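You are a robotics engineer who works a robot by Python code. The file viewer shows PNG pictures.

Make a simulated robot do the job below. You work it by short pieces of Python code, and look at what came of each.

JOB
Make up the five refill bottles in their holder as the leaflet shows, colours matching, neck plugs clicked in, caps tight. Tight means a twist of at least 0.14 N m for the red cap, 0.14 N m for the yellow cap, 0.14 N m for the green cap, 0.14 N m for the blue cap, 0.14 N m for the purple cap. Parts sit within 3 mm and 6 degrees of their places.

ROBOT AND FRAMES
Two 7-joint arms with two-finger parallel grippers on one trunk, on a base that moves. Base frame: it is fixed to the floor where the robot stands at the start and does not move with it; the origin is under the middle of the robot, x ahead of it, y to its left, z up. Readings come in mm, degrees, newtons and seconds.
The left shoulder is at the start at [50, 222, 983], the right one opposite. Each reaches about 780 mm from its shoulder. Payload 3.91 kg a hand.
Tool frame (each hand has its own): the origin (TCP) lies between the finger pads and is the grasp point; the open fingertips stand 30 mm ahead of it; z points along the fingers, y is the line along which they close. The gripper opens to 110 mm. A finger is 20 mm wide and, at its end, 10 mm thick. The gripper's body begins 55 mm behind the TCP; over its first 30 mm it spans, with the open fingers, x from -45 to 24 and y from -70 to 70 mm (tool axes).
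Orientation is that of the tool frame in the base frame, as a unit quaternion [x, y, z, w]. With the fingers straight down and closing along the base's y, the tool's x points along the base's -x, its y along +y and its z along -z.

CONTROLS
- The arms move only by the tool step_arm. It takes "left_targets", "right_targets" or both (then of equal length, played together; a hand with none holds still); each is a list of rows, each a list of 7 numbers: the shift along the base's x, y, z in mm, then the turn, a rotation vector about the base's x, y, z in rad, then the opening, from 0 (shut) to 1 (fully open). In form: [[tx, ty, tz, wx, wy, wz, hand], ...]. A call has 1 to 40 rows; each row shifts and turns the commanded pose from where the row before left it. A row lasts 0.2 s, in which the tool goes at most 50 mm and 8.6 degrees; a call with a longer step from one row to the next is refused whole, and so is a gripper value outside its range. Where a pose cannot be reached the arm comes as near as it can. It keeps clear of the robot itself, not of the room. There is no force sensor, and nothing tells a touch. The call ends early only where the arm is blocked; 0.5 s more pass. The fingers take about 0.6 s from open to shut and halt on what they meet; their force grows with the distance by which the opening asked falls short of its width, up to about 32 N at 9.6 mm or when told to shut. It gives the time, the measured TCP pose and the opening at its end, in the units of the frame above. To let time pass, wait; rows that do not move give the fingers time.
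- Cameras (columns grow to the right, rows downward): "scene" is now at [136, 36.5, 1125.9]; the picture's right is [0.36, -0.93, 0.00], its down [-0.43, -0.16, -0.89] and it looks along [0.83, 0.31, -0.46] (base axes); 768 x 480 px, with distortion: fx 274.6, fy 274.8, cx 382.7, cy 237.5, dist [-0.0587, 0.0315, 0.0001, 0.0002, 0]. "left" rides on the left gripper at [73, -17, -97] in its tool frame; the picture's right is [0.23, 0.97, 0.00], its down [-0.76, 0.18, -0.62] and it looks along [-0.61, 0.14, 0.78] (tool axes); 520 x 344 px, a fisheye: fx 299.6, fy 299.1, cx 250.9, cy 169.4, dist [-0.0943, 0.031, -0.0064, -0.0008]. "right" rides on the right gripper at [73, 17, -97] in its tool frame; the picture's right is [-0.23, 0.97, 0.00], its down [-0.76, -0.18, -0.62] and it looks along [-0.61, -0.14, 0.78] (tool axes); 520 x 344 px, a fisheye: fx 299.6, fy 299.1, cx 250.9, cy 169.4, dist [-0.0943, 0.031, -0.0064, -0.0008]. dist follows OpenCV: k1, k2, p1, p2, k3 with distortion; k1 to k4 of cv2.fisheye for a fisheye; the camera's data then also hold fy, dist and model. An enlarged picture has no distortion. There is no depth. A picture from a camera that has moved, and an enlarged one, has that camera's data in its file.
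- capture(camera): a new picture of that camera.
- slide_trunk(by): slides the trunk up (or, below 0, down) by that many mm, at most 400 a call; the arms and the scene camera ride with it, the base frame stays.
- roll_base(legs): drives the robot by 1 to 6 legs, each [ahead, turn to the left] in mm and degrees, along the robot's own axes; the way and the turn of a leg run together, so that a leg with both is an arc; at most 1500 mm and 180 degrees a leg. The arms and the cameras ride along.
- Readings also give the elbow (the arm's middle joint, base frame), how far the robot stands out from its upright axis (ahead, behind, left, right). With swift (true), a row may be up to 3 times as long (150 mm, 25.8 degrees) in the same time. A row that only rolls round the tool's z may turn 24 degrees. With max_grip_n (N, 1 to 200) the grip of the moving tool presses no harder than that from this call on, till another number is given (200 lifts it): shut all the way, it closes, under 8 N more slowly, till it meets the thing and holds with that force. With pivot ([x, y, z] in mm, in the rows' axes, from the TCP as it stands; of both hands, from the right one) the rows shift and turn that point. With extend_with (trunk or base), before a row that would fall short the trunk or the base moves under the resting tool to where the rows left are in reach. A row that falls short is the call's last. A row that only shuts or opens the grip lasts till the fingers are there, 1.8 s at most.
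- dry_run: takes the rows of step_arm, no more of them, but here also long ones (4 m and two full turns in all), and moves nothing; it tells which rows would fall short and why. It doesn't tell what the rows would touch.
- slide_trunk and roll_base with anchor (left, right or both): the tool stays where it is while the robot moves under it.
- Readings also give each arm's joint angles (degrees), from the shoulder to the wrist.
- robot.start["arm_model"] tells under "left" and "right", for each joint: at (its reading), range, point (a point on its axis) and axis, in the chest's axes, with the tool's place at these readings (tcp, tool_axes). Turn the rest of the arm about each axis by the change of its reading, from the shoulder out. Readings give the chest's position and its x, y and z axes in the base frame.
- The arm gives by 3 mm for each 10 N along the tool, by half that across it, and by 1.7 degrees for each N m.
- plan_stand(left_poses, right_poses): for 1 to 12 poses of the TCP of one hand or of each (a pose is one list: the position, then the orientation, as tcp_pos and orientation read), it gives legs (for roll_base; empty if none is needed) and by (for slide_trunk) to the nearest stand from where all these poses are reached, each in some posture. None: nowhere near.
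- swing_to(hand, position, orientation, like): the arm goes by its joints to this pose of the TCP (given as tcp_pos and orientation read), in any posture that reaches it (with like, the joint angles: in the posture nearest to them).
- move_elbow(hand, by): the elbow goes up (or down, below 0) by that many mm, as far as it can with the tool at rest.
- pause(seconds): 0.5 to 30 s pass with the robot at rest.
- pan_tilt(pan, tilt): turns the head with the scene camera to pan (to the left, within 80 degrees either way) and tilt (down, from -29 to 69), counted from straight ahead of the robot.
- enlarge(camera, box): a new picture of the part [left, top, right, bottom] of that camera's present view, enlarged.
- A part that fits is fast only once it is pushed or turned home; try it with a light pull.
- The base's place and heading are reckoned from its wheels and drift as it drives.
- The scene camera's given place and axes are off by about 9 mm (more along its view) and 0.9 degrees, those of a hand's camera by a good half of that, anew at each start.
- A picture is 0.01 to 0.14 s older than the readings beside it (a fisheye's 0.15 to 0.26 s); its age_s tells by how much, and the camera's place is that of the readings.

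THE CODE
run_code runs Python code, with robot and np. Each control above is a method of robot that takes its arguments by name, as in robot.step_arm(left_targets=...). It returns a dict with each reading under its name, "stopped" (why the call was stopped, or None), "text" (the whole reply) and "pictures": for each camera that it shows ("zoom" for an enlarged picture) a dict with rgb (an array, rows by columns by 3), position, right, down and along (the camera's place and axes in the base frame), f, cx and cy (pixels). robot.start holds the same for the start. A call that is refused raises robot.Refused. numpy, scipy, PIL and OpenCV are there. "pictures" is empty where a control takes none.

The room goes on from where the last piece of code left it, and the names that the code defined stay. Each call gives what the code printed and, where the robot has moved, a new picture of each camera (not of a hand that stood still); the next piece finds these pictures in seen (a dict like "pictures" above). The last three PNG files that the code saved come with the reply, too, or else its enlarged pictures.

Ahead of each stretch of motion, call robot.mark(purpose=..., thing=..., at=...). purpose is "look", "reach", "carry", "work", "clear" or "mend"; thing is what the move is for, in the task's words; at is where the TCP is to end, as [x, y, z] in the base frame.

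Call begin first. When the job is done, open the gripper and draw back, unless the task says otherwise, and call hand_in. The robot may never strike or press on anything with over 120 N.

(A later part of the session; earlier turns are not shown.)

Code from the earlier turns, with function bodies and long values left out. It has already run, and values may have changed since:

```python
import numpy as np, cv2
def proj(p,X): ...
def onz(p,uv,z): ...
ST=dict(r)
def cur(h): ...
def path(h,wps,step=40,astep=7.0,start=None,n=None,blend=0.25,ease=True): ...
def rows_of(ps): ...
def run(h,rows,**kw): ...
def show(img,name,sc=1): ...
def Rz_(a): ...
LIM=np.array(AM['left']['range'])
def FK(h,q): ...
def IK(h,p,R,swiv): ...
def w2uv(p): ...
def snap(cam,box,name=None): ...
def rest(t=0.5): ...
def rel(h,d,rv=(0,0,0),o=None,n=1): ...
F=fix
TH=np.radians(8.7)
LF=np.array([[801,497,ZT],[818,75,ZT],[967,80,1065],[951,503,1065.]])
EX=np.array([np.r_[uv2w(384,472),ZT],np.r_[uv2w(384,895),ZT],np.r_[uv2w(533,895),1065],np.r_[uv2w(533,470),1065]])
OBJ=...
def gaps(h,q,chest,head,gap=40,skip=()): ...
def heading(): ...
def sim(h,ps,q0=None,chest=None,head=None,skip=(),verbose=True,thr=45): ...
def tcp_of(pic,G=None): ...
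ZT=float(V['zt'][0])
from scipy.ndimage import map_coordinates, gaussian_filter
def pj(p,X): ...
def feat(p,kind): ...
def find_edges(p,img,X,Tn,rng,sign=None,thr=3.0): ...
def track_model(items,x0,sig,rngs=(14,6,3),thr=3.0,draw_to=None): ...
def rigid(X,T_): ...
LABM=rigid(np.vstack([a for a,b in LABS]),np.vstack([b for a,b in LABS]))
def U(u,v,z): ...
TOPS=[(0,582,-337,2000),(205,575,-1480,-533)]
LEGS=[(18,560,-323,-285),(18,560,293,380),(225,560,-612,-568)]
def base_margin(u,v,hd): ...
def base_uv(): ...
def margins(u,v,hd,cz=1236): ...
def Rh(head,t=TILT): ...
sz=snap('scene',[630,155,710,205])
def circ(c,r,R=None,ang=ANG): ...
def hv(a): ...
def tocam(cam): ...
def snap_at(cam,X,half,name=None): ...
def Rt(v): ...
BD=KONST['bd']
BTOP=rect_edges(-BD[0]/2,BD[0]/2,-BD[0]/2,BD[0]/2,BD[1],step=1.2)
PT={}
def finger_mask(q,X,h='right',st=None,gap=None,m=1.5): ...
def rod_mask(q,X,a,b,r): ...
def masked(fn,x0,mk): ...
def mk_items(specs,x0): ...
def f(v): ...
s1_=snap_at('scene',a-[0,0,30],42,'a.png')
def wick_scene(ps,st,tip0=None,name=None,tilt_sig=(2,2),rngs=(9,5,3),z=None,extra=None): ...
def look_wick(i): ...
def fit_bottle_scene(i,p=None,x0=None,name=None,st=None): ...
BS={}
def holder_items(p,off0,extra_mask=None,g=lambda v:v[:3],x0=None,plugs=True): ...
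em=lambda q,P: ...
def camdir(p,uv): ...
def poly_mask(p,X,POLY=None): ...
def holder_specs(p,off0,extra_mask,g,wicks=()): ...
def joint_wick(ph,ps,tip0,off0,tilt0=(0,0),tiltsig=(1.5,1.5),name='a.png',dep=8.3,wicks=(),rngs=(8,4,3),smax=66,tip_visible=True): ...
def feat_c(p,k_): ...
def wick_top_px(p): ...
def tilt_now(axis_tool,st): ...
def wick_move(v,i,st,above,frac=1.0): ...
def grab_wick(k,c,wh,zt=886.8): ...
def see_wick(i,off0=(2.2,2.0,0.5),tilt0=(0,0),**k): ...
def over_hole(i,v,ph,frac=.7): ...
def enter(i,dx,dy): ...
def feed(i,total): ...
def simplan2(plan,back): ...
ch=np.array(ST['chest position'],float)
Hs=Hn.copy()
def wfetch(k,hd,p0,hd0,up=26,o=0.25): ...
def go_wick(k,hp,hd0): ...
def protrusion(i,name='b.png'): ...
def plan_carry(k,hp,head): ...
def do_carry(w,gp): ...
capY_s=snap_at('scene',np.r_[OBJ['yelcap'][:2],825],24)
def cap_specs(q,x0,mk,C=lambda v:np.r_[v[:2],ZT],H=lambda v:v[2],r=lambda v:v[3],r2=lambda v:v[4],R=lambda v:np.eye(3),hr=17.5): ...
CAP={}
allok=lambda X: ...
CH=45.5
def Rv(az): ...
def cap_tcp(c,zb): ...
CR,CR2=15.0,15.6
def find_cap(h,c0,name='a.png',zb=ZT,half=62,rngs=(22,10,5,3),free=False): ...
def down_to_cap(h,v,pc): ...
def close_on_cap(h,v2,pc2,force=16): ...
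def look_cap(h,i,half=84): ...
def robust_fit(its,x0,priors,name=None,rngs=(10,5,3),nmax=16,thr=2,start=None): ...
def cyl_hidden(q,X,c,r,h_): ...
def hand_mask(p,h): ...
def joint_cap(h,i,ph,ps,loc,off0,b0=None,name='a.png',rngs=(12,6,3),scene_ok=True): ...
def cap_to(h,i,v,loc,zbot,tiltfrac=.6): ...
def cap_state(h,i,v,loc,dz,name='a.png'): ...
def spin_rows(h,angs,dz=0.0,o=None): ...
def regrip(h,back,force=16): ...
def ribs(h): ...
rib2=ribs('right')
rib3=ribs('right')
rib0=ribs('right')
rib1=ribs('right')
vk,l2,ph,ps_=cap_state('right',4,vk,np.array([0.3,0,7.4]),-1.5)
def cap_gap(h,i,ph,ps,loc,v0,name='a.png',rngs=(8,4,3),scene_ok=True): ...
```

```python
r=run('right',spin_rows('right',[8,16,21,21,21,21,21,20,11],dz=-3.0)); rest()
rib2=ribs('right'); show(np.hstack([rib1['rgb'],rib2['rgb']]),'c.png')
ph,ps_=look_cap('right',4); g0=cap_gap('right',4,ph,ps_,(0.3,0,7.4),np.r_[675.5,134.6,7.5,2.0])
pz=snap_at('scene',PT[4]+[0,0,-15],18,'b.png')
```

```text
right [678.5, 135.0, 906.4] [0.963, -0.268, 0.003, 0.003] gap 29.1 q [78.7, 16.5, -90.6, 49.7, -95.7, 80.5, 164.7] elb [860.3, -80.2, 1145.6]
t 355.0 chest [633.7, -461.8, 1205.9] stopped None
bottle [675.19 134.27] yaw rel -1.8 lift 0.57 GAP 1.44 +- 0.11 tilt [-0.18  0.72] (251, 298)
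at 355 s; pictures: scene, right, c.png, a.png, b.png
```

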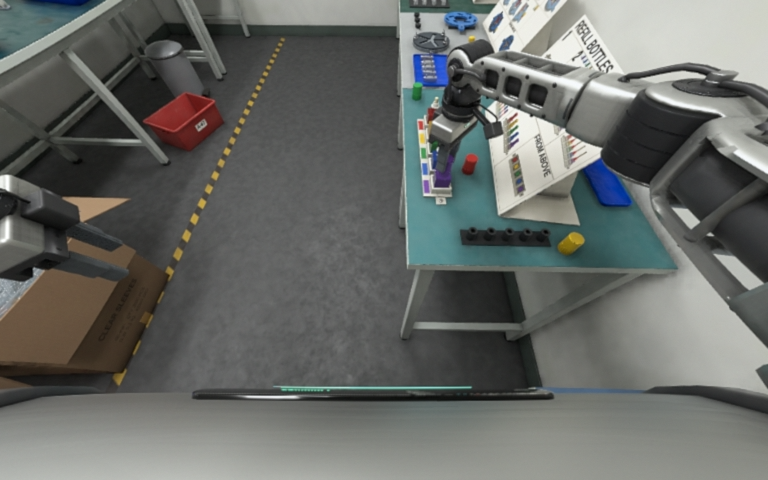

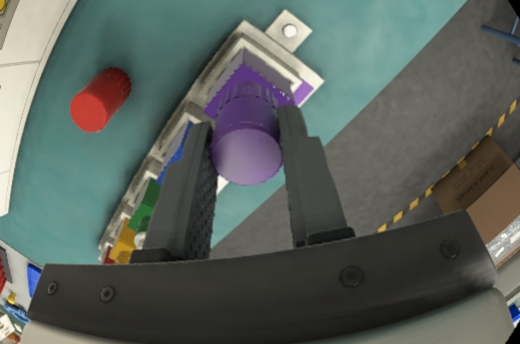

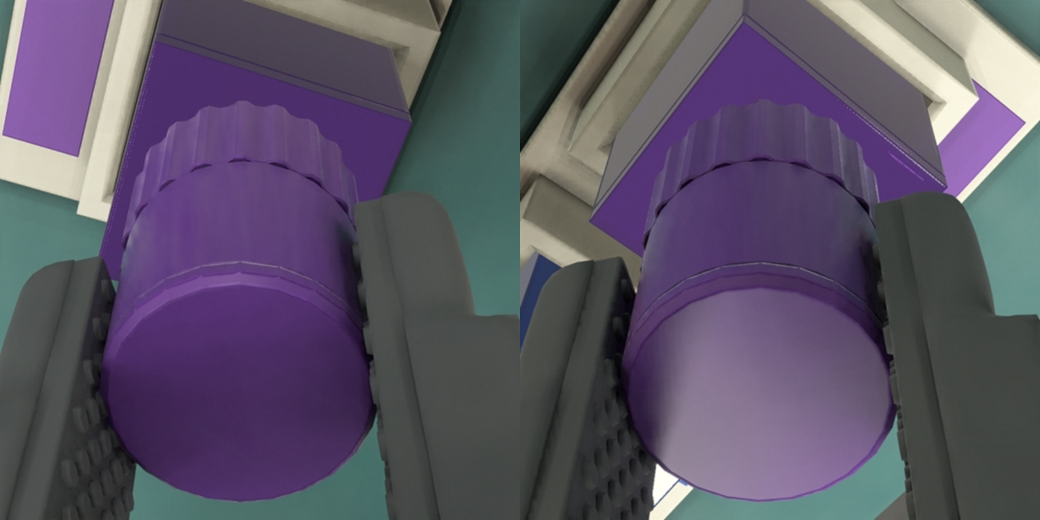

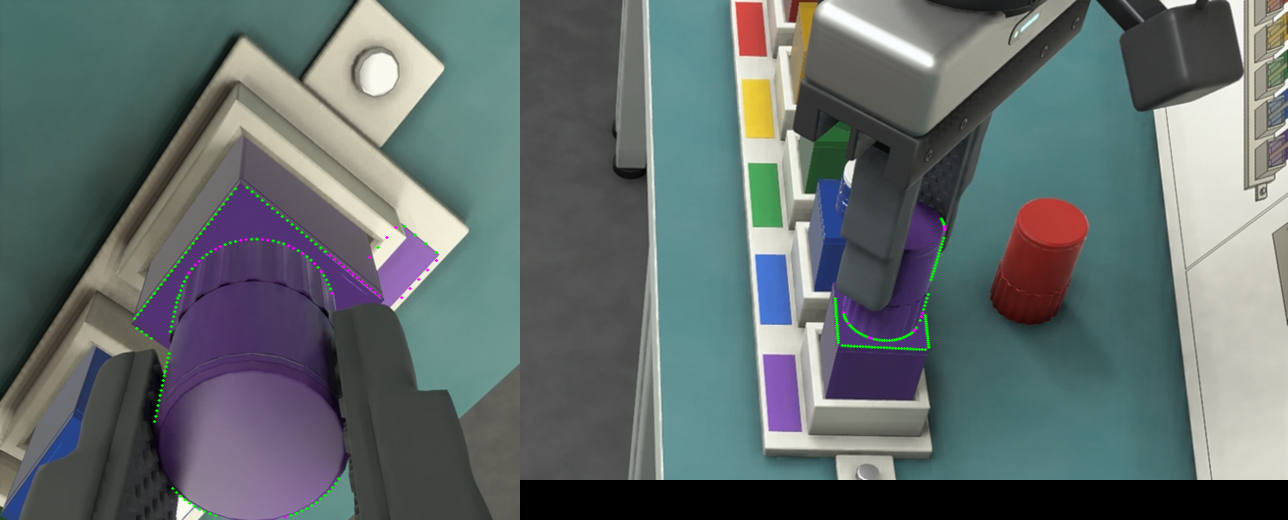

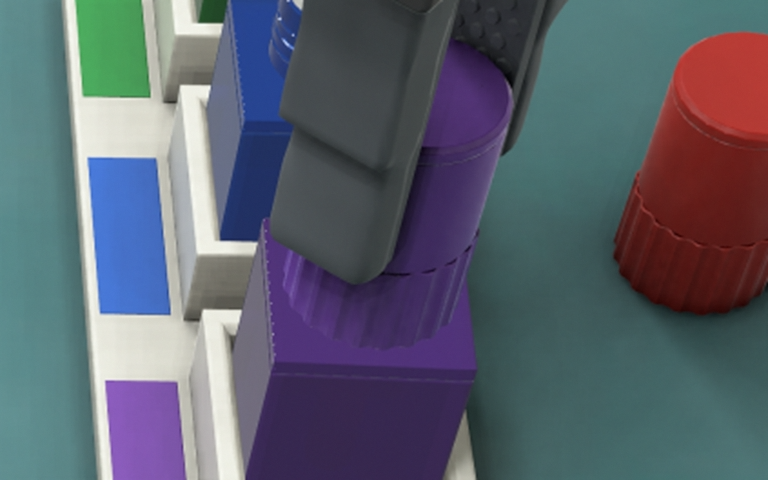

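```python
r=regrip('right',240); rest()
rib0=ribs('right')
r=run('right',spin_rows('right',[8,16,21,21,16,12,5],dz=-1.0)); rest()
rib1=ribs('right'); show(np.hstack([rib0['rgb'],rib1['rgb']]),'c.png')
ph,ps_=look_cap('right',4); g0=cap_gap('right',4,ph,ps_,(0.3,0,7.4),np.r_[675.5,134.6,7.0,0.8])
```

```text
right [679.3, 136.5, 904.7] [-0.253, 0.967, -0.002, 0.001] gap 29.0 q [79.8, 16.6, -93.6, 49.8, -93.2, 79.0, -75.5] elb [858.5, -79.7, 1152.5]
t 359.5 chest [633.9, -461.2, 1205.9] stopped None
right [677.6, 135.9, 904.5] [0.571, 0.821, -0.001, 0.0] gap 29.7 q [79.0, 16.7, -91.9, 50.0, -94.8, 79.5, 23.4] elb [860.4, -81.5, 1149.2]
t 361.8 chest [633.8, -461.3, 1205.9] stopped None
bottle [675.69 133.76] yaw rel -2.04 lift 0.63 GAP 1.29 +- 0.08 tilt [-0.68 -0.46] (247, 313)
at 362 s; pictures: scene, right, c.png, a.png
```

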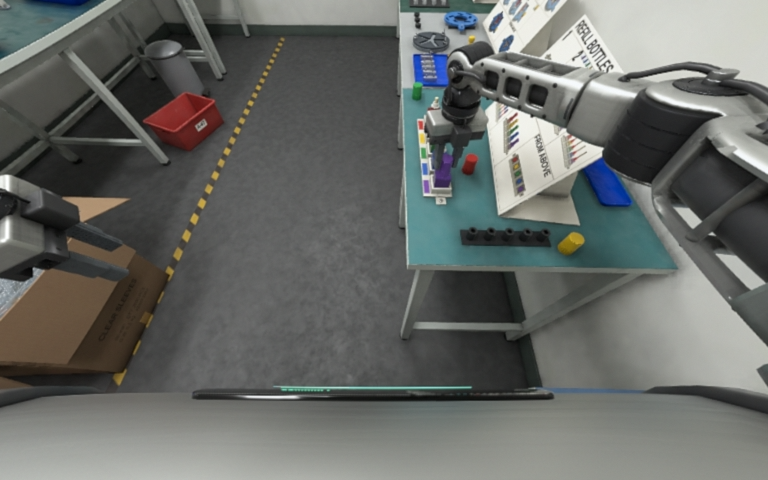

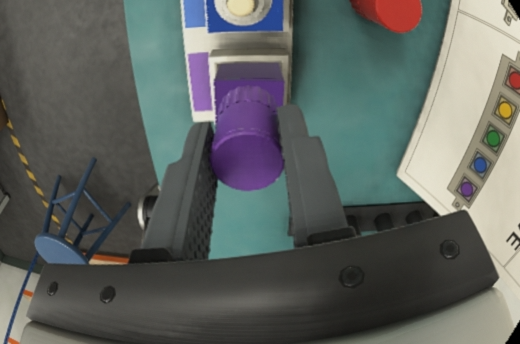

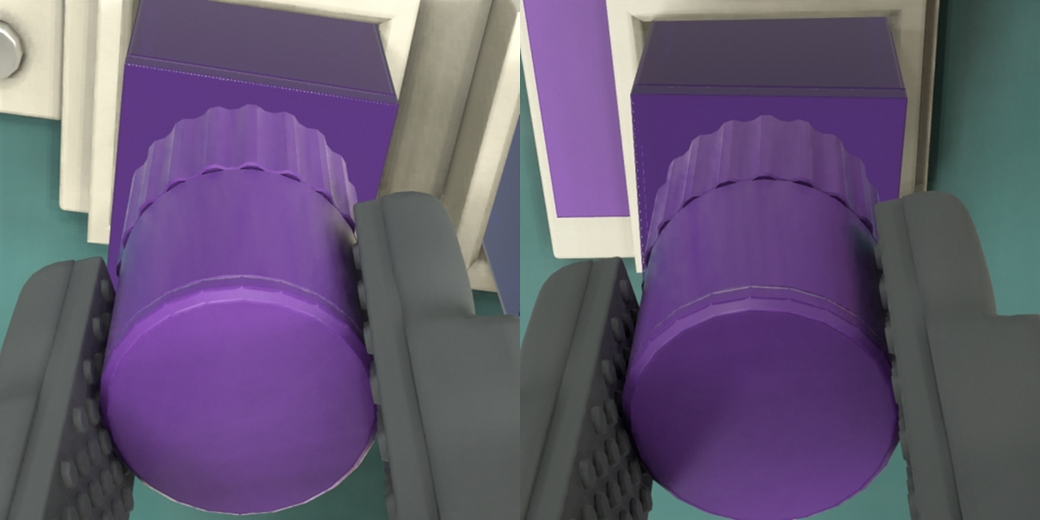

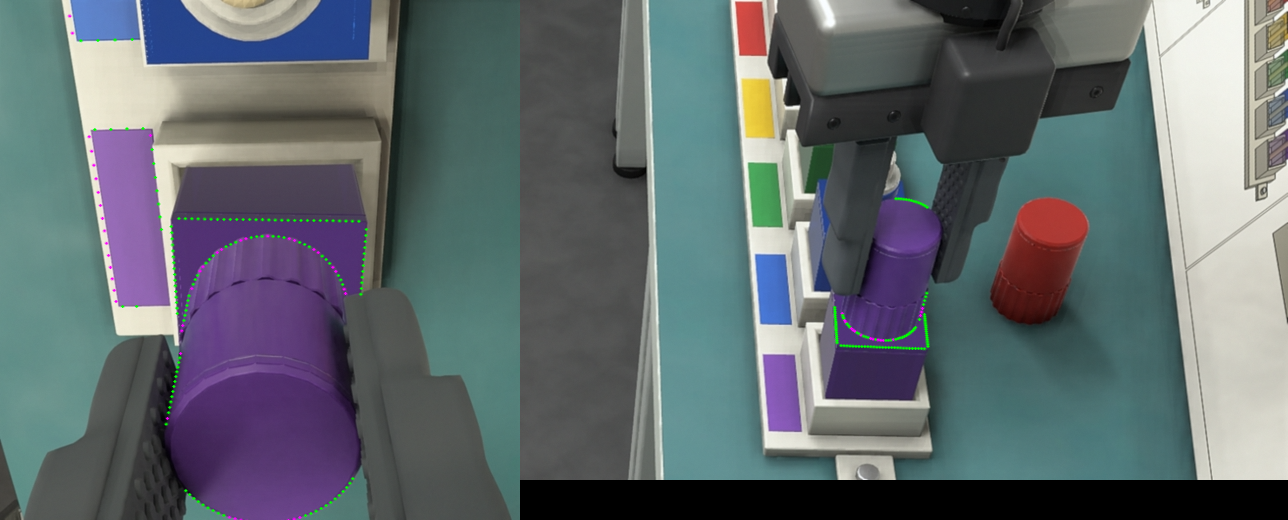

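```python
wide=lambda h: snap(h,[130,5,380,255])
wA=wide('right')
r=run('right',spin_rows('right',[4.5,4.5])); rib2=ribs('right'); wB=wide('right'); rest(); wB2=wide('right')
robot.mark(purpose='clear',thing='purple cap',at=list(map(float,cur('right')[0])))
r=run('right',rel('right',(0,0,0),o=0.38)); rest(); wC=wide('right'); rib3=ribs('right')
show(np.hstack([rib1['rgb'],rib2['rgb'],rib3['rgb']]),'c.png')
def cam_roll(pa,pb,zplane=806.0,show_to=None):
    """turn of the hand camera about the upright between two pictures, from background features"""
    ga,gb=[cv2.cvtColor(p['rgb'],cv2.COLOR_RGB2GRAY) for p in(pa,pb)]; h_=pa['cam']; qa=F(pa)
    pts=cv2.goodFeaturesToTrack(ga,400,0.01,5).reshape(-1,2)
    X=np.array([onz(qa,u_,zplane) for u_ in pts]); st=tcp_of(pa)
    ok=finger_mask(qa,X,h=h_,st=st,gap=30,m=8)&finger_mask(qa,X,h=h_,st=st,gap=42,m=5)&cyl_hidden(qa,X,np.r_[st[0][:2],806],30,95)&(pts[:,1]<480)
    pts=pts[ok].astype(np.float32); p2,s_,_=cv2.calcOpticalFlowPyrLK(ga,gb,pts,None,winSize=(21,21),maxLevel=4); s_=s_.ravel()>0; pts,p2=pts[s_],p2[s_]
    A=np.array([onz(qa,u_,zplane)[:2] for u_ in pts]); B=np.array([onz(qa,u_,zplane)[:2] for u_ in p2])
    M,inl=cv2.estimateAffinePartial2D(A,B,method=cv2.RANSAC,ransacReprojThreshold=0.35)
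    return round(float(np.degrees(np.arctan2(M[1,0],M[0,0]))),3),int(inl.sum()),len(A)
print('9 deg turn',cam_roll(wA,wB),'then at rest',cam_roll(wB,wB2),'on release',cam_roll(wB2,wC))
show(np.hstack([wB2['rgb'],wC['rgb']]),'a.png')
```

```text
right [677.9, 136.0, 904.5] [0.634, 0.773, 0.0, 0.0] gap 29.9 q [79.0, 16.7, -91.7, 50.1, -95.0, 79.5, 32.6] elb [860.4, -81.5, 1149.2]
t 363.1 chest [633.9, -461.3, 1205.9] stopped None
right [677.9, 136.0, 904.5] [0.634, 0.773, 0.0, 0.0] gap 41.6 q [79.0, 16.8, -91.7, 50.2, -95.0, 79.4, 32.6] elb [860.5, -82.3, 1147.0]
t 364.2 chest [633.9, -461.3, 1205.9] stopped None
9 deg turn (-2.835, 11, 107) then at rest (0.413, 70, 152) on release (-0.603, 22, 105)
at 365 s; pictures: scene, right, c.png, a.png
```

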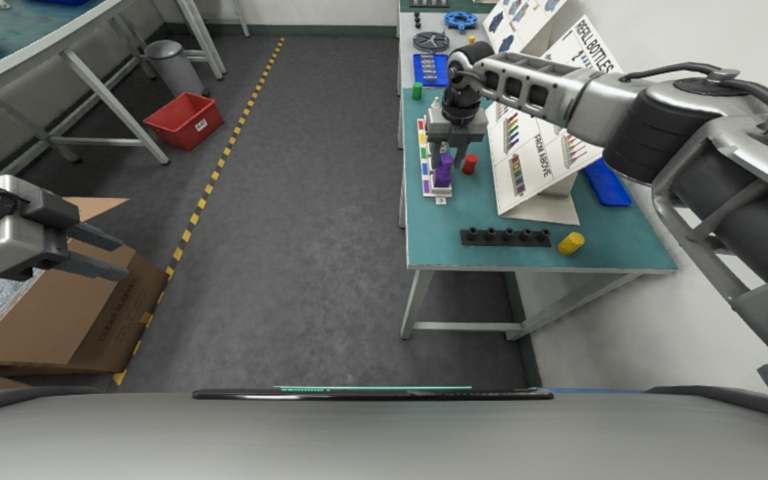

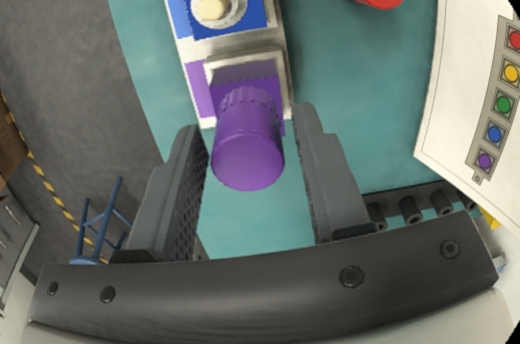

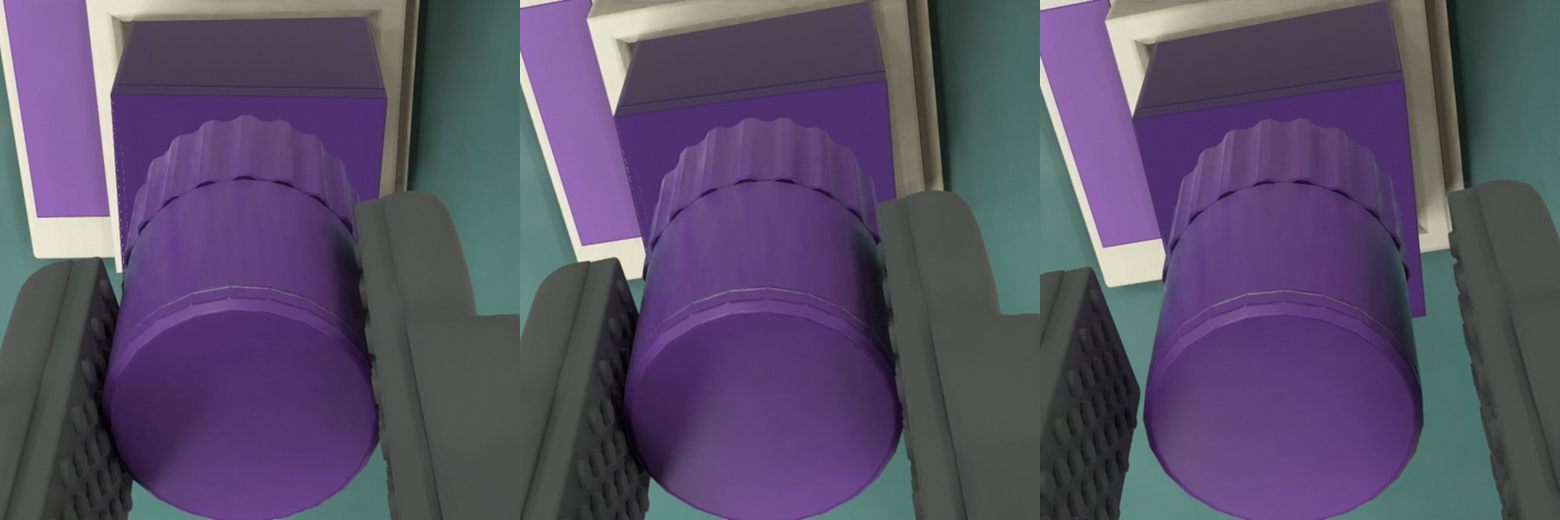

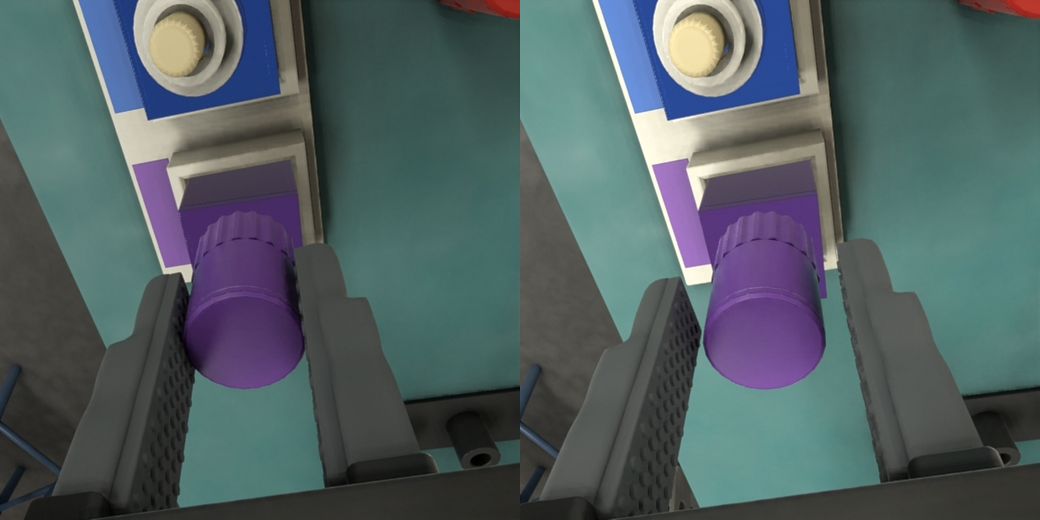

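```python
def line_angle(p,a,b,z=806.0,n=60,rng=4):
    q=F(p); A,B=onz(q,a,z),onz(q,b,z); t=(B-A)/np.linalg.norm(B-A); X=A+(B-A)*np.linspace(0,1,n)[:,None]
    ok,uv,nn=find_edges(q,feat(p,'lum'),X,np.tile(t,(n,1)),rng,None,2); return uv[ok]
def cmp_lines(pa,pb,segs):
    q=F(pa)
    for a,b in segs:
        out=[]
        for p in(pa,pb):
            pp=dict(pa); pp['rgb']=p['rgb']; uv=line_angle(pp,a,b); X=np.array([onz(q,u_,806.)[:2] for u_ in uv]); c=X.mean(0); d=np.linalg.svd(X-c)[2][0]; d*=np.sign(d[1]+1e-3*d[0])
            out.append((np.degrees(np.arctan2(d[1],d[0])),c,d))
        print(a,b,'angle change',round(out[1][0]-out[0][0],3),'shift',round(float(np.cross(out[0][2],out[1][1]-out[0][1])),2))
segs=[((304,10),(322,230)),((75,8),(160,265)),((5,125),(100,340))]
print('moving->rest'); cmp_lines(wB,wB2,segs); print('release'); cmp_lines(wB2,wC,segs)
print(wB['age_s'] if 'age_s' in wB else None)
```

```text
moving->rest
(304, 10) (322, 230) angle change 0.525 shift 0.21
(75, 8) (160, 265) angle change 0.514 shift 0.25
(5, 125) (100, 340) angle change 0.511 shift -0.03
release
(304, 10) (322, 230) angle change 0.038 shift 0.09
(75, 8) (160, 265) angle change 0.019 shift 0.1
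(5, 125) (100, 340) angle change 0.018 shift 0.08
0.237
at 365 s; pictures: none, as the robot has not moved
```

```python
def hand_yaw(p,ref):
    """yaw of the holder's labels as seen with the reference picture's camera data (so only true hand motion counts)"""
    pp=dict(ref); pp['rgb']=p['rgb']; return pp
robot.mark(purpose='work',thing='purple cap',at=list(map(float,cur('right')[0])))
r=run('right',rel('right',(0,0,0),o=0.0),max_grip_n=28); rest()
T=[(0,wide('right'),ribs('right'),ST['right_joint angles'][6],ST['right_finger_gap'])]
for a in (3,3):
    r=run('right',spin_rows('right',[a/2,a/2])); rest(0.8)
    T.append((T[-1][0]+a,wide('right'),ribs('right'),ST['right_joint angles'][6],ST['right_finger_gap']))
def lines_turn(pa,pb,segs,guess):
    q=F(pa); c=cur(pa['cam'])[0]; out=[]
    for a,b in segs:
        A,B=onz(q,a,806.),onz(q,b,806.); res=[]
        for p,g in((pa,0),(pb,guess)):
            R=Rz_(np.radians(g)); A2,B2=R@(A-c)+c,R@(B-c)+c; pp=dict(pa); pp['rgb']=p['rgb']
            uv=line_angle(pp,pj(q,A2)[0],pj(q,B2)[0],rng=5); X=np.array([onz(q,u_,806.)[:2] for u_ in uv])
            for it_ in range(3):
                m_=X.mean(0); V_=np.linalg.svd(X-m_)[2]; e=np.abs((X-m_)@V_[1]); X=X[e<max(2.5*np.median(e),.08)]
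            d=V_[0]*np.sign(V_[0]@(B-A)[:2]); res.append(np.degrees(np.arctan2(d[1],d[0])))
        out.append((res[1]-res[0]+180)%360-180)
    return np.round(out,2)
for t in T[1:]: print(t[0],lines_turn(T[0][1],t[1],segs,t[0]-.3),t[3:],T[0][3:])
show(np.hstack([t[2]['rgb'][:330] for t in T]),'c.png')
```

```text
right [677.8, 136.0, 904.5] [0.634, 0.773, 0.0, 0.0] gap 29.3 q [79.0, 16.7, -91.7, 50.1, -95.0, 79.5, 32.7] elb [858.5, -80.9, 1150.4]
t 365.6 chest [633.9, -461.3, 1205.9] stopped None
right [677.9, 136.0, 904.5] [0.651, 0.759, 0.0, 0.0] gap 29.3 q [79.0, 16.7, -91.7, 50.2, -95.1, 79.5, 35.2] elb [861.5, -82.6, 1147.7]
t 366.8 chest [633.9, -461.2, 1205.9] stopped None
right [679.7, 135.1, 904.0] [0.671, 0.742, -0.001, 0.0] gap 29.3 q [78.9, 16.9, -91.6, 50.4, -95.1, 79.5, 38.2] elb [861.5, -82.6, 1147.7]
t 368.3 chest [633.7, -461.3, 1205.9] stopped None
3 [2.64 2.64 2.62] (35.4, 29.3) (32.7, 29.3)
6 [5.54 5.55 5.54] (38.2, 29.2) (32.7, 29.3)
at 369 s; pictures: scene, right, c.png
```

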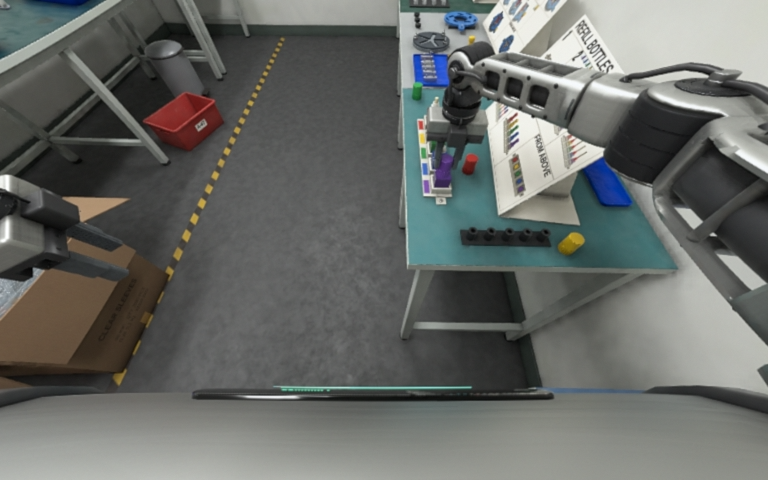

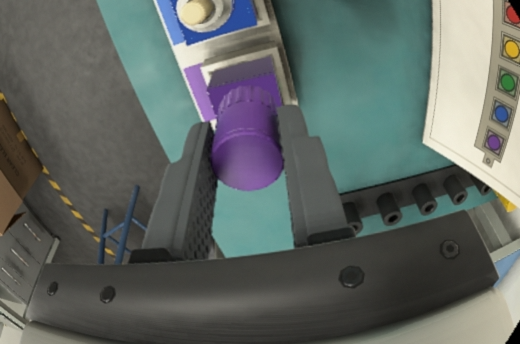

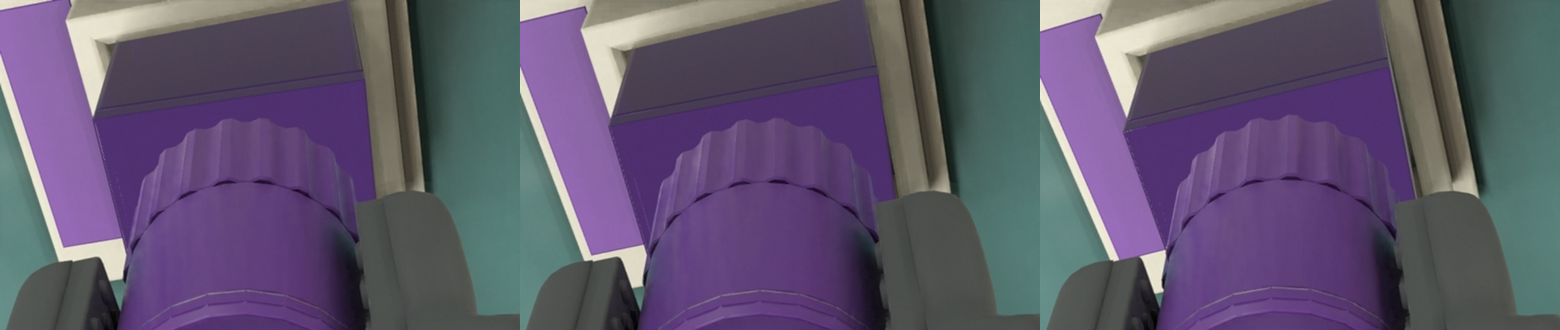

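```python
r=run('right',spin_rows('right',[2,2])); rest(0.8)
T.append((10,wide('right'),ribs('right'),ST['right_joint angles'][6],ST['right_finger_gap']))
robot.mark(purpose='clear',thing='purple cap',at=list(map(float,cur('right')[0])))
r=run('right',rel('right',(0,0,0),o=0.40)); rest()
T.append((10,wide('right'),ribs('right'),ST['right_joint angles'][6],ST['right_finger_gap']))
for t in T[1:]: print(t[0],lines_turn(T[0][1],t[1],segs,t[0]-.3),t[3:])
show(np.hstack([t[2]['rgb'][:330] for t in T[2:]]),'c.png')
```

```text
right [679.0, 135.2, 904.2] [0.698, 0.716, -0.004, -0.001] gap 29.3 q [78.8, 17.2, -91.3, 50.6, -95.0, 79.4, 42.4] elb [859.1, -80.7, 1147.7]
t 369.8 chest [633.7, -461.3, 1205.9] stopped None
right [678.9, 135.2, 904.2] [0.698, 0.716, 0.003, 0.0] gap 44.0 q [79.0, 16.9, -91.6, 50.4, -95.3, 79.7, 42.7] elb [861.8, -79.7, 1146.2]
t 371.3 chest [633.9, -461.3, 1205.9] stopped None
3 [2.64 2.64 2.62] (35.4, 29.3)
6 [5.54 5.55 5.54] (38.2, 29.2)
10 [9.83 9.81 9.81] (42.5, 29.2)
10 [9.82 9.8  9.79] (42.7, 44.0)
at 372 s; pictures: scene, right, c.png
```

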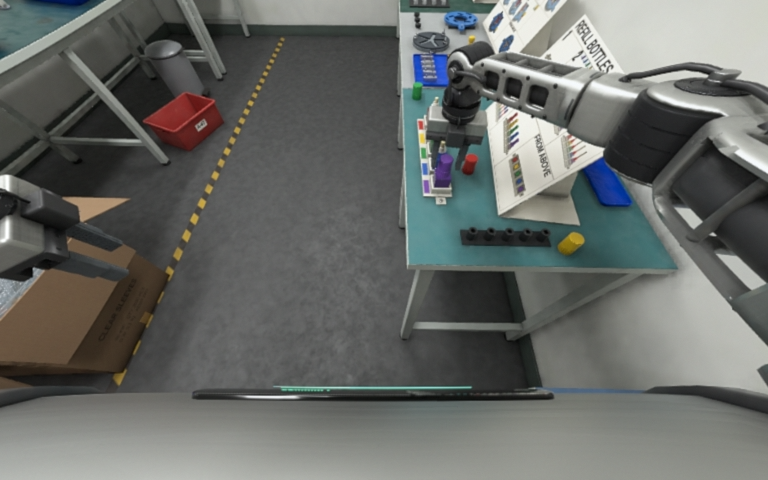

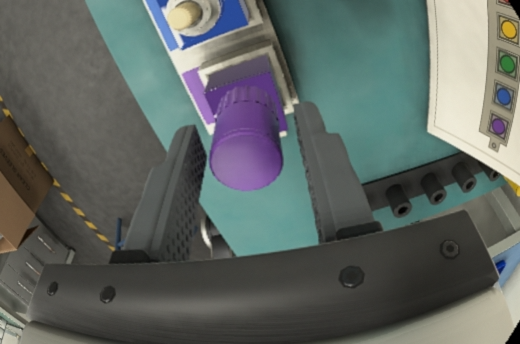

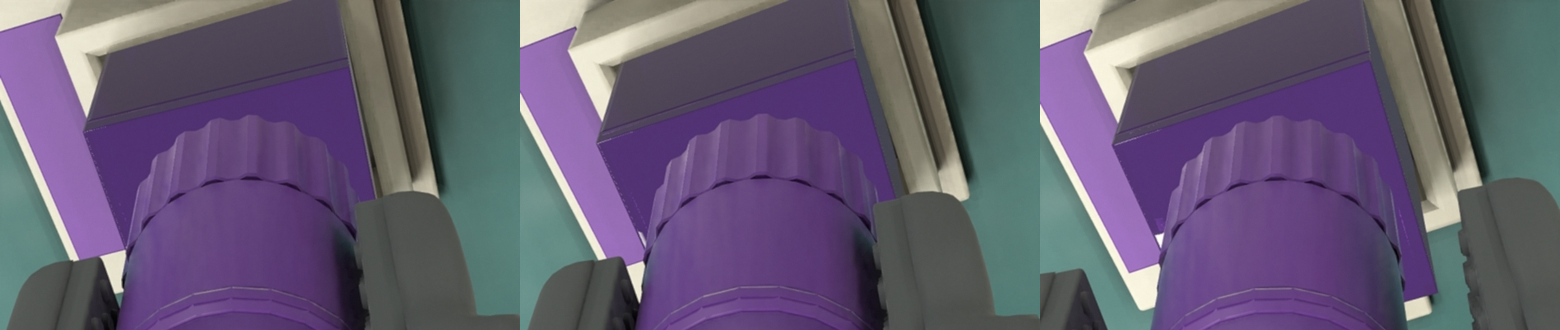

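```python
def rib_phase(p,loc=(-0.8,0,6.0),name=None):
    q=F(p); st=tcp_of(p); h=p['cam']; X,T_=BTOP
    cb=st[0]+st[1].apply(np.array(loc)+[0,0,CH]); x0=np.r_[cb,7.0]
    mk0=hand_mask(p,h); sp=cap_specs(q,x0,mk0,C=lambda v:v[:3],H=lambda v:CH,r=lambda v:CR,r2=lambda v:CR2)
    m=lambda v: rigid(X,T_)(np.r_[v[:2],v[2]-1.2-BD[1],v[3]]); P0,T0=m(x0); nr=np.c_[T0[:,1],-T0[:,0],0*T0[:,0]]
    mk=lambda P: mk0(P)&cyl_hidden(q,P,cb-[0,0,1.5],17,CH+3)
    sp+=[(q,'chroma',m,lambda P: mk(P)&(((q['position']-P)*nr).sum(1)<-3)),(q,'chroma',m,lambda P: mk(P)&(((q['position']-P)*nr).sum(1)>15))]
    v,sd,info=robust_fit(mk_items(sp,x0),x0,lambda v:(v-x0)/[2,2,2,3],name,(20,10,5,3))
    d=q['position']-v[:3]; a0=np.arctan2(d[1],d[0]); A=a0+np.radians(np.arange(-54,54,.25)); lum=feat(p,'lum')[...,0]
    prof=0
    for z in np.arange(4,14,1.):
        uv=pj(q,circ(v[:3]+[0,0,z],15.35,None,A)[0]); prof=prof+map_coordinates(lum,[uv[:,1],uv[:,0]],order=1)
    prof=prof-np.polyval(np.polyfit(A-a0,prof,3),A-a0)
    # the scalloped outline of the lower rim does not depend on the light
    Xr,Tr=circ(v[:3],CR2-.3,None,A); ok,uv,n=find_edges(q,feat(p,'chroma'),Xr,Tr,7,None,0.5); e=((uv-pj(q,Xr))*n).sum(1); e-=np.polyval(np.polyfit(A-a0,e,2),A-a0)
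    w=np.hanning(len(A)); amp={n_:abs((e*w*np.exp(-1j*n_*A)).sum()) for n_ in range(14,28)}; nb=max(amp,key=amp.get)
    ph_=lambda s,n_:(-np.degrees(np.angle((s*w*np.exp(-1j*n_*(A-np.radians(v[3])))).sum()))/n_)%(360/n_)
    return nb,round(ph_(e,20),2),round(ph_(prof,20),2),np.round(v,2),info
for nm,p in [('rib0',rib0),('rib1',rib1),('rib2',rib2),('rib3',rib3)]+[('T%d'%j,t[2]) for j,t in enumerate(T)]:
    print(nm,rib_phase(p,name='a.png' if nm=='T2' else None))
```

```text
rib0 (20, np.float64(3.99), np.float64(0.45), array([677.19, 137.34, 854.54,   7.9 ]), (136, 190))
rib1 (20, np.float64(1.18), np.float64(4.19), array([678.68, 136.73, 853.32,   6.23]), (124, 185))
rib2 (20, np.float64(0.88), np.float64(4.37), array([677.71, 137.74, 853.06,   5.89]), (116, 194))
rib3 (20, np.float64(1.29), np.float64(4.54), array([677.86, 137.82, 853.33,   6.8 ]), (159, 194))
T0 (20, np.float64(1.18), np.float64(4.45), array([677.8 , 137.76, 853.18,   6.7 ]), (127, 194))
T1 (20, np.float64(0.94), np.float64(4.21), array([677.35, 136.84, 853.24,   6.6 ]), (112, 166))
T2 (20, np.float64(0.78), np.float64(4.23), array([677.74, 136.28, 854.21,   6.71]), (113, 166))
T3 (20, np.float64(0.73), np.float64(4.07), array([678.13, 135.73, 853.61,   6.96]), (105, 165))
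T4 (20, np.float64(1.13), np.float64(4.47), array([676.46, 136.42, 852.84,   6.87]), (124, 168))
at 372 s; pictures: a.png
```

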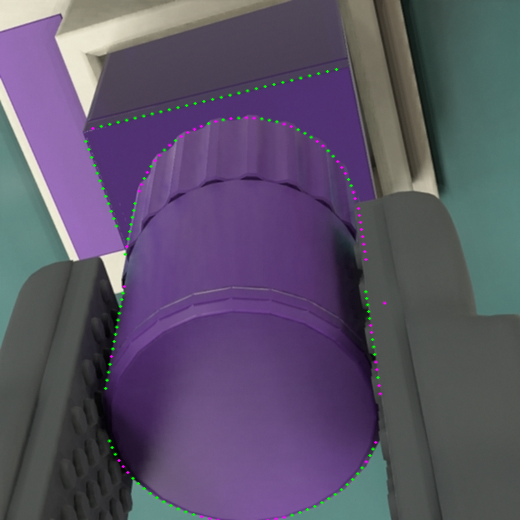

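```python
for a in (125,130,135,140,150,165):
    print(a,robot.dry_run(right_targets=[[0,0,0,0,0,-np.radians(a/8),0.4]]*8)['text'][:230])
OBJ.pop('purcap',None); OBJ['sock4'][2:]=[16,898]
for j in range(4): OBJ['sock%d'%j][2:]=[12,893]
p=snap_at('scene',np.r_[OBJ['yelcap'][:2],825],24); q=F(p); x0=np.r_[OBJ['yelcap'][:2],45.5,15,15.6]
v,info=track_model(mk_items(cap_specs(q,x0,allok),x0),x0,[5,5,.3,.2,.2],rngs=(24,12,6,3),draw_to='a.png'); CAP['yel']=v; print(v,info,w2uv(v[:2]))
OBJ['yelcap'][:2]=list(v[:2])
print(base_uv(),ST['robot x, y, heading'],[k for k in ST.keys()])
```

```text
125 every row is in reach
130 every row is in reach
135 every row is in reach
140 every row is in reach
150 every row is in reach
165 right hand would fall short: row 8 (row 8: joint 5, 7 at its end (1 is at the shoulder); short by 2.0 mm and 16.0 degrees; another posture of the arm reaches the last pose; with extend_with the robot looks for a place from which t
[961.69   4.52  45.25  15.2   15.76] n=129 inl=128 rms=0.43 [ 347.74 -296.66]
[ -49.16 -705.19   90.89] [634.1, -465.2, 100.0] ['stopped', 'text', 'time_s', 'left_tcp_pos', 'left_orientation', 'left_finger_gap', 'left_joint angles', 'left_elbow', 'right_tcp_pos', 'right_orientation', 'right_finger_gap', 'right_joint angles', 'right_elbow', 'trunk travel left (down, up)', 'robot x, y, heading', 'stands out', 'chest position', 'chest axes', 'head pan, tilt', 'pictures', "right joints allow a turn about the tool's z of", "left joints allow a turn about the tool's z of", 'stopped in leg 1', 'cut short', 'stopped in leg 2']
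at 372 s; pictures: scene, a.png
```

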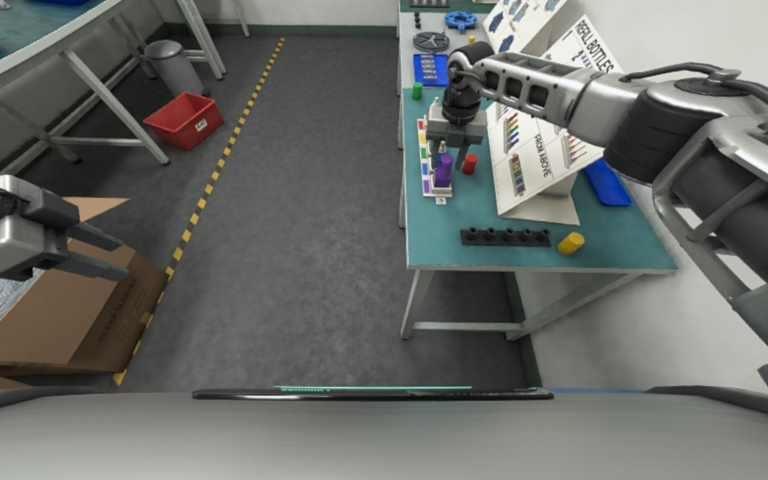

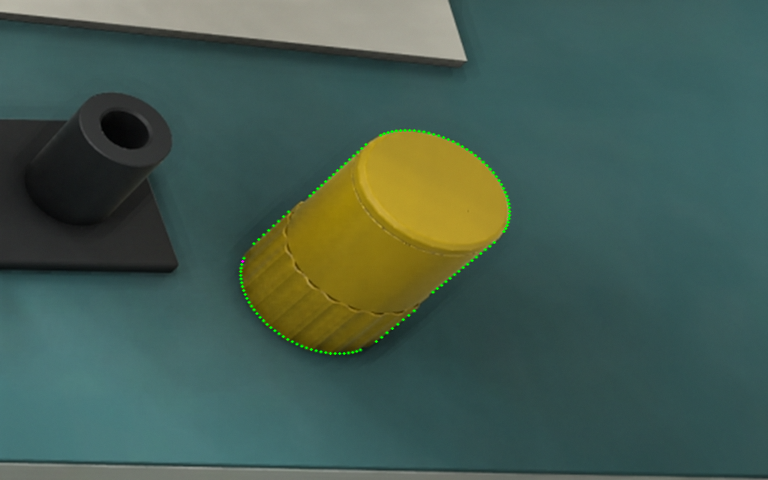

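```python
print('ref',margins(-199,13,-30,1202),base_margin(-199,13,-30),margins(-199,13,35,1202)); print('legs',LEGS,'tops',TOPS); print('EX uv',[np.round(np.r_[w2uv(e),e[2]]) for e in EX],'LF',[np.round(np.r_[w2uv(e),e[2]]) for e in LF])
print('shoulder',FK('left',np.array(ST['left_joint angles'],float))[2])
def stand_chest(u,v,hd,cz):
    hh=np.degrees(TH)+hd; return np.r_[U(u,v,0)[:2]+hv(hh)[:2]*4,cz],hh
def veval(h,c,z,stand,azs,sws=(60,75,90,105),skip=(),gap=45,t=0):
    c_,hh=stand_chest(*stand); Cm=Rz_(np.radians(hh)); best=(-99,)
    for az in azs:
        R=Rh(az,t); p=np.r_[c[:2],z]-R.apply([0,0,15])+[0,0,-15]
        for sw in sws:
            for q in IK(h,Cm.T@(p-c_),Cm.T@R.as_matrix(),sw):
                mg=np.minimum(q-LIM[:,0],LIM[:,1]-q)[:6].min()
                if q[3]<22 or mg<3: continue
                d=gaps(h,q,c_,hh,gap,skip); s_=min(d['leaf'],d['exp'],d['strut'],d['wall']*1.5,d['pin1'],99)
                if s_>best[0]: best=(round(s_),az,sw,round(q[3]),round(mg))
    return best
cb=np.array(OBJ['blucap'][:2])
for stand in [(-199,13,-30,1202),(-199,80,-30,1202),(-199,125,-30,1202),(-199,125,-30,1140),(-205,135,-35,1202),(-212,150,-40,1202),(-215,160,-50,1202),(-215,160,-60,1202)]:
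    print(stand,'legdist',round(np.hypot(stand[0]-37,stand[1]-313)),{k:round(v) for k,v in margins(*stand).items()},veval('left',cb,855,stand,(90,135,180),skip=('blucap',)),veval('left',cb,855,stand,(-30,-15,0),skip=('blucap',),t=30))
```

```text
ref {'hip': np.float64(61.502577388071444), 'whl': np.float64(135.17226331574), 'knee': np.float64(186.1094049685028), 'rear': np.float64(114.00000000000001)} {'hip': np.float64(11.502577388071444), 'box': np.float64(-0.5929214352104566), 'whl': np.float64(-1.6025403784438765), 'rear': np.float64(84.00000000000001), 'leg': np.float64(88.17504389960297)} {'hip': np.float64(51.03087984933026), 'whl': np.float64(157.33343559708695), 'knee': np.float64(187.3787797803134), 'rear': np.float64(101.49200582032218)}
legs [(18, 560, -323, -285), (18, 560, 293, 380), (225, 560, -612, -568)] tops [(0, 582, -337, 2000), (208, 575, -1480, -550)]
EX uv [array([384., 472., 800.]), array([384., 895., 800.]), array([ 533.,  895., 1065.]), array([ 533.,  470., 1065.])] LF [array([266., 208., 800.]), array([ 219., -211.,  800.]), array([ 367., -229., 1065.]), array([ 415.,  192., 1065.])]
shoulder [ 50.  222.2   0. ]
(-199, 13, -30, 1202) legdist 382 {'hip': 62, 'whl': 135, 'knee': 186, 'rear': 114} (-99,) (40, -15, 105, 66, 53)
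(-199, 80, -30, 1202) legdist 332 {'hip': 62, 'whl': 77, 'knee': 128, 'rear': 114} (19, 180, 90, 24, 22) (40, -15, 105, 70, 46)
(-199, 125, -30, 1202) legdist 302 {'hip': 62, 'whl': 38, 'knee': 89, 'rear': 114} (-99,) (40, -15, 105, 71, 42)
(-199, 125, -30, 1140) legdist 302 {'hip': 62, 'whl': 38, 'knee': 89, 'rear': 114} (35, 180, 90, 36, 34) (40, -15, 105, 78, 45)
(-205, 135, -35, 1202) legdist 300 {'hip': 57, 'whl': 42, 'knee': 92, 'rear': 107} (31, 180, 75, 31, 29) (40, -15, 105, 73, 41)
(-212, 150, -40, 1202) legdist 298 {'hip': 55, 'whl': 41, 'knee': 92, 'rear': 103} (35, 180, 75, 36, 34) (40, -15, 105, 75, 41)
(-215, 160, -50, 1202) legdist 295 {'hip': 43, 'whl': 49, 'knee': 99, 'rear': 85} (39, 180, 60, 48, 33) (40, -15, 105, 81, 40)
(-215, 160, -60, 1202) legdist 295 {'hip': 33, 'whl': 53, 'knee': 103, 'rear': 68} (39, 180, 60, 55, 51) (40, -15, 105, 84, 6)
at 372 s; pictures: none, as the robot has not moved
```

```python
p0,R0=cur('right'); az0=np.degrees(np.arctan2(*R0.apply([1,0,0])[[1,0]])); print(az0)
pg=cap_tcp(CAP['yel'][:2]+[3,2.5],ZT)
for az in (180,200,230,260,280):
    w=[(p0+[0,0,40],),(np.array([735,20,950.]),Rv(az0+(az-az0)*.4),0.45),(np.array([880,-55,935.]),Rv(az0+(az-az0)*.85)),(pg+[0,-12,42],Rv(az))]
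    print(az,end=' '); q,mg,wo,err=sim('right',path('right',w+[(pg,)],step=48,astep=8),skip=('yelcap','sock4'),thr=45)
    d=gaps('right',q,ch,heading(),49,('yelcap',)); print('   at grasp',round(d['leaf']),round(d['wall']))
```

```text
91.62122156473264
180 rows 15 end q [  74.   71. -101.   94.  -97.   65.  -55.] swiv 75 margins [ 87.  40.  46.  25.  64.  32. 117.] err 0.0 {'leaf': (17, 14), 'sock3': (39, 0)}
   at grasp 17 87
200 rows 17 end q [  75.   71. -101.   94.  -97.   65.  -75.] swiv 75 margins [87. 40. 46. 25. 64. 32. 97.] err 0.0 {'leaf': (17, 16), 'sock3': (39, 0)}
   at grasp 17 87
230 rows 21 end q [  75.   71. -102.   94.  -97.   64. -105.] swiv 75 margins [87. 40. 45. 26. 65. 32. 67.] err 0.0 {'leaf': (17, 20), 'sock3': (39, 0)}
   at grasp 17 87
260 rows 25 end q [  76.   71. -103.   94.  -97.   64. -135.] swiv 74 margins [87. 40. 44. 25. 65. 32. 37.] err 0.0 {'leaf': (17, 24), 'sock3': (39, 0)}
   at grasp 17 87
280 rows 27 end q [  76.   71. -103.   94.  -97.   64. -155.] swiv 74 margins [86. 40. 44. 26. 65. 32. 17.] err 0.0 {'leaf': (17, 26), 'sock3': (39, 0)}
   at grasp 17 87
at 372 s; pictures: none, as the robot has not moved
```

```python
for nm in ('sz',):
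    print(nm,pj(F(globals()[nm]),LF[2]),globals()[nm]['rgb'].shape,F(globals()[nm])['position'])
p=snap_at('scene',LF[2],25); print(pj(F(p),LF[2]),F(p)['position'])
show(np.hstack([sz['rgb'],p['rgb']]),'a.png')
c=proj(tocam('right'),LF[2]); print(c)
```

```text
sz [[482.21 283.89]] (480, 768, 3) [ 600.37 -261.   1347.26]
[[390.8  238.24]] [ 616.47 -355.1  1317.96]
[-115.33   42.43]
at 372 s; pictures: a.png
```

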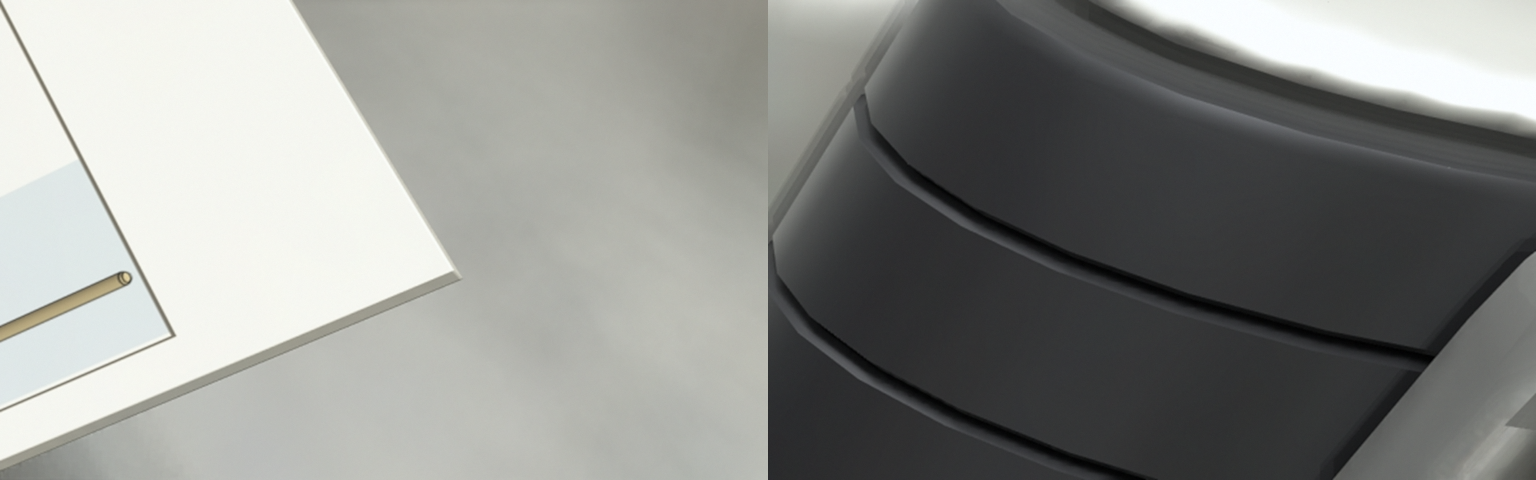

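```python
cam=tocam('scene')
def shifted(ref,sh):
    c=dict(cam); c['position']=F(ref)['position']+sh; return c
cA=shifted(s1_,np.array([0,-1.5,0])); cB=shifted(capY_s,np.zeros(3))
print(proj(cA,LF[2]),proj(cB,LF[2]),'seen (701,168) (660,124)')
print(proj(cA,LF[1]),proj(cB,LF[1]),'seen (508,249) (498,214)')
```

```text
[705.14 165.67] [661.57 123.88] seen (701,168) (660,124)
[509.26 251.08] [499.09 216.87] seen (508,249) (498,214)
at 372 s; pictures: none, as the robot has not moved
```

```python
az=205
w=[(np.array([735,20,950.]),Rv(az0+(az-az0)*.45),0.45),(np.array([880,-50,935.]),Rv(az0+(az-az0)*.9)),(pg+[0,-14,40],Rv(az))]
ps=path('right',w,step=48,astep=8,start=(p0+[0,0,34],R0))
rows=rel('right',(0,0,13))+rel('right',(0,0,21))+rows_of(ps)
print(robot.dry_run(right_targets=rows)['text'][:200])
robot.mark(purpose='reach',thing='yellow cap',at=list(map(float,pg)))
run('right',rows); rest()
v,pc=find_cap('right',pg,free=True)
pz=snap_at('scene',LF[2]+[0,-30,-20],60,'b.png'); pz=snap_at('scene',PT[4]+[0,0,-15],22,'c.png')
```

```text
every row is in reach
right [964.3, -7.2, 895.3] [-0.212, 0.977, -0.005, 0.0] gap 49.3 q [79.8, 75.7, -100.6, 100.5, -96.2, 70.9, -78.5] elb [1107.7, -235.8, 1181.3]
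t 376.2 chest [633.8, -461.3, 1205.4] stopped None
cap [964.36   8.23 802.22  15.05  15.63] n=115 inl=91 rms=0.45 in tool [-6.66 12.8  46.88]
at 377 s; pictures: scene, right, a.png, b.png, c.png
```

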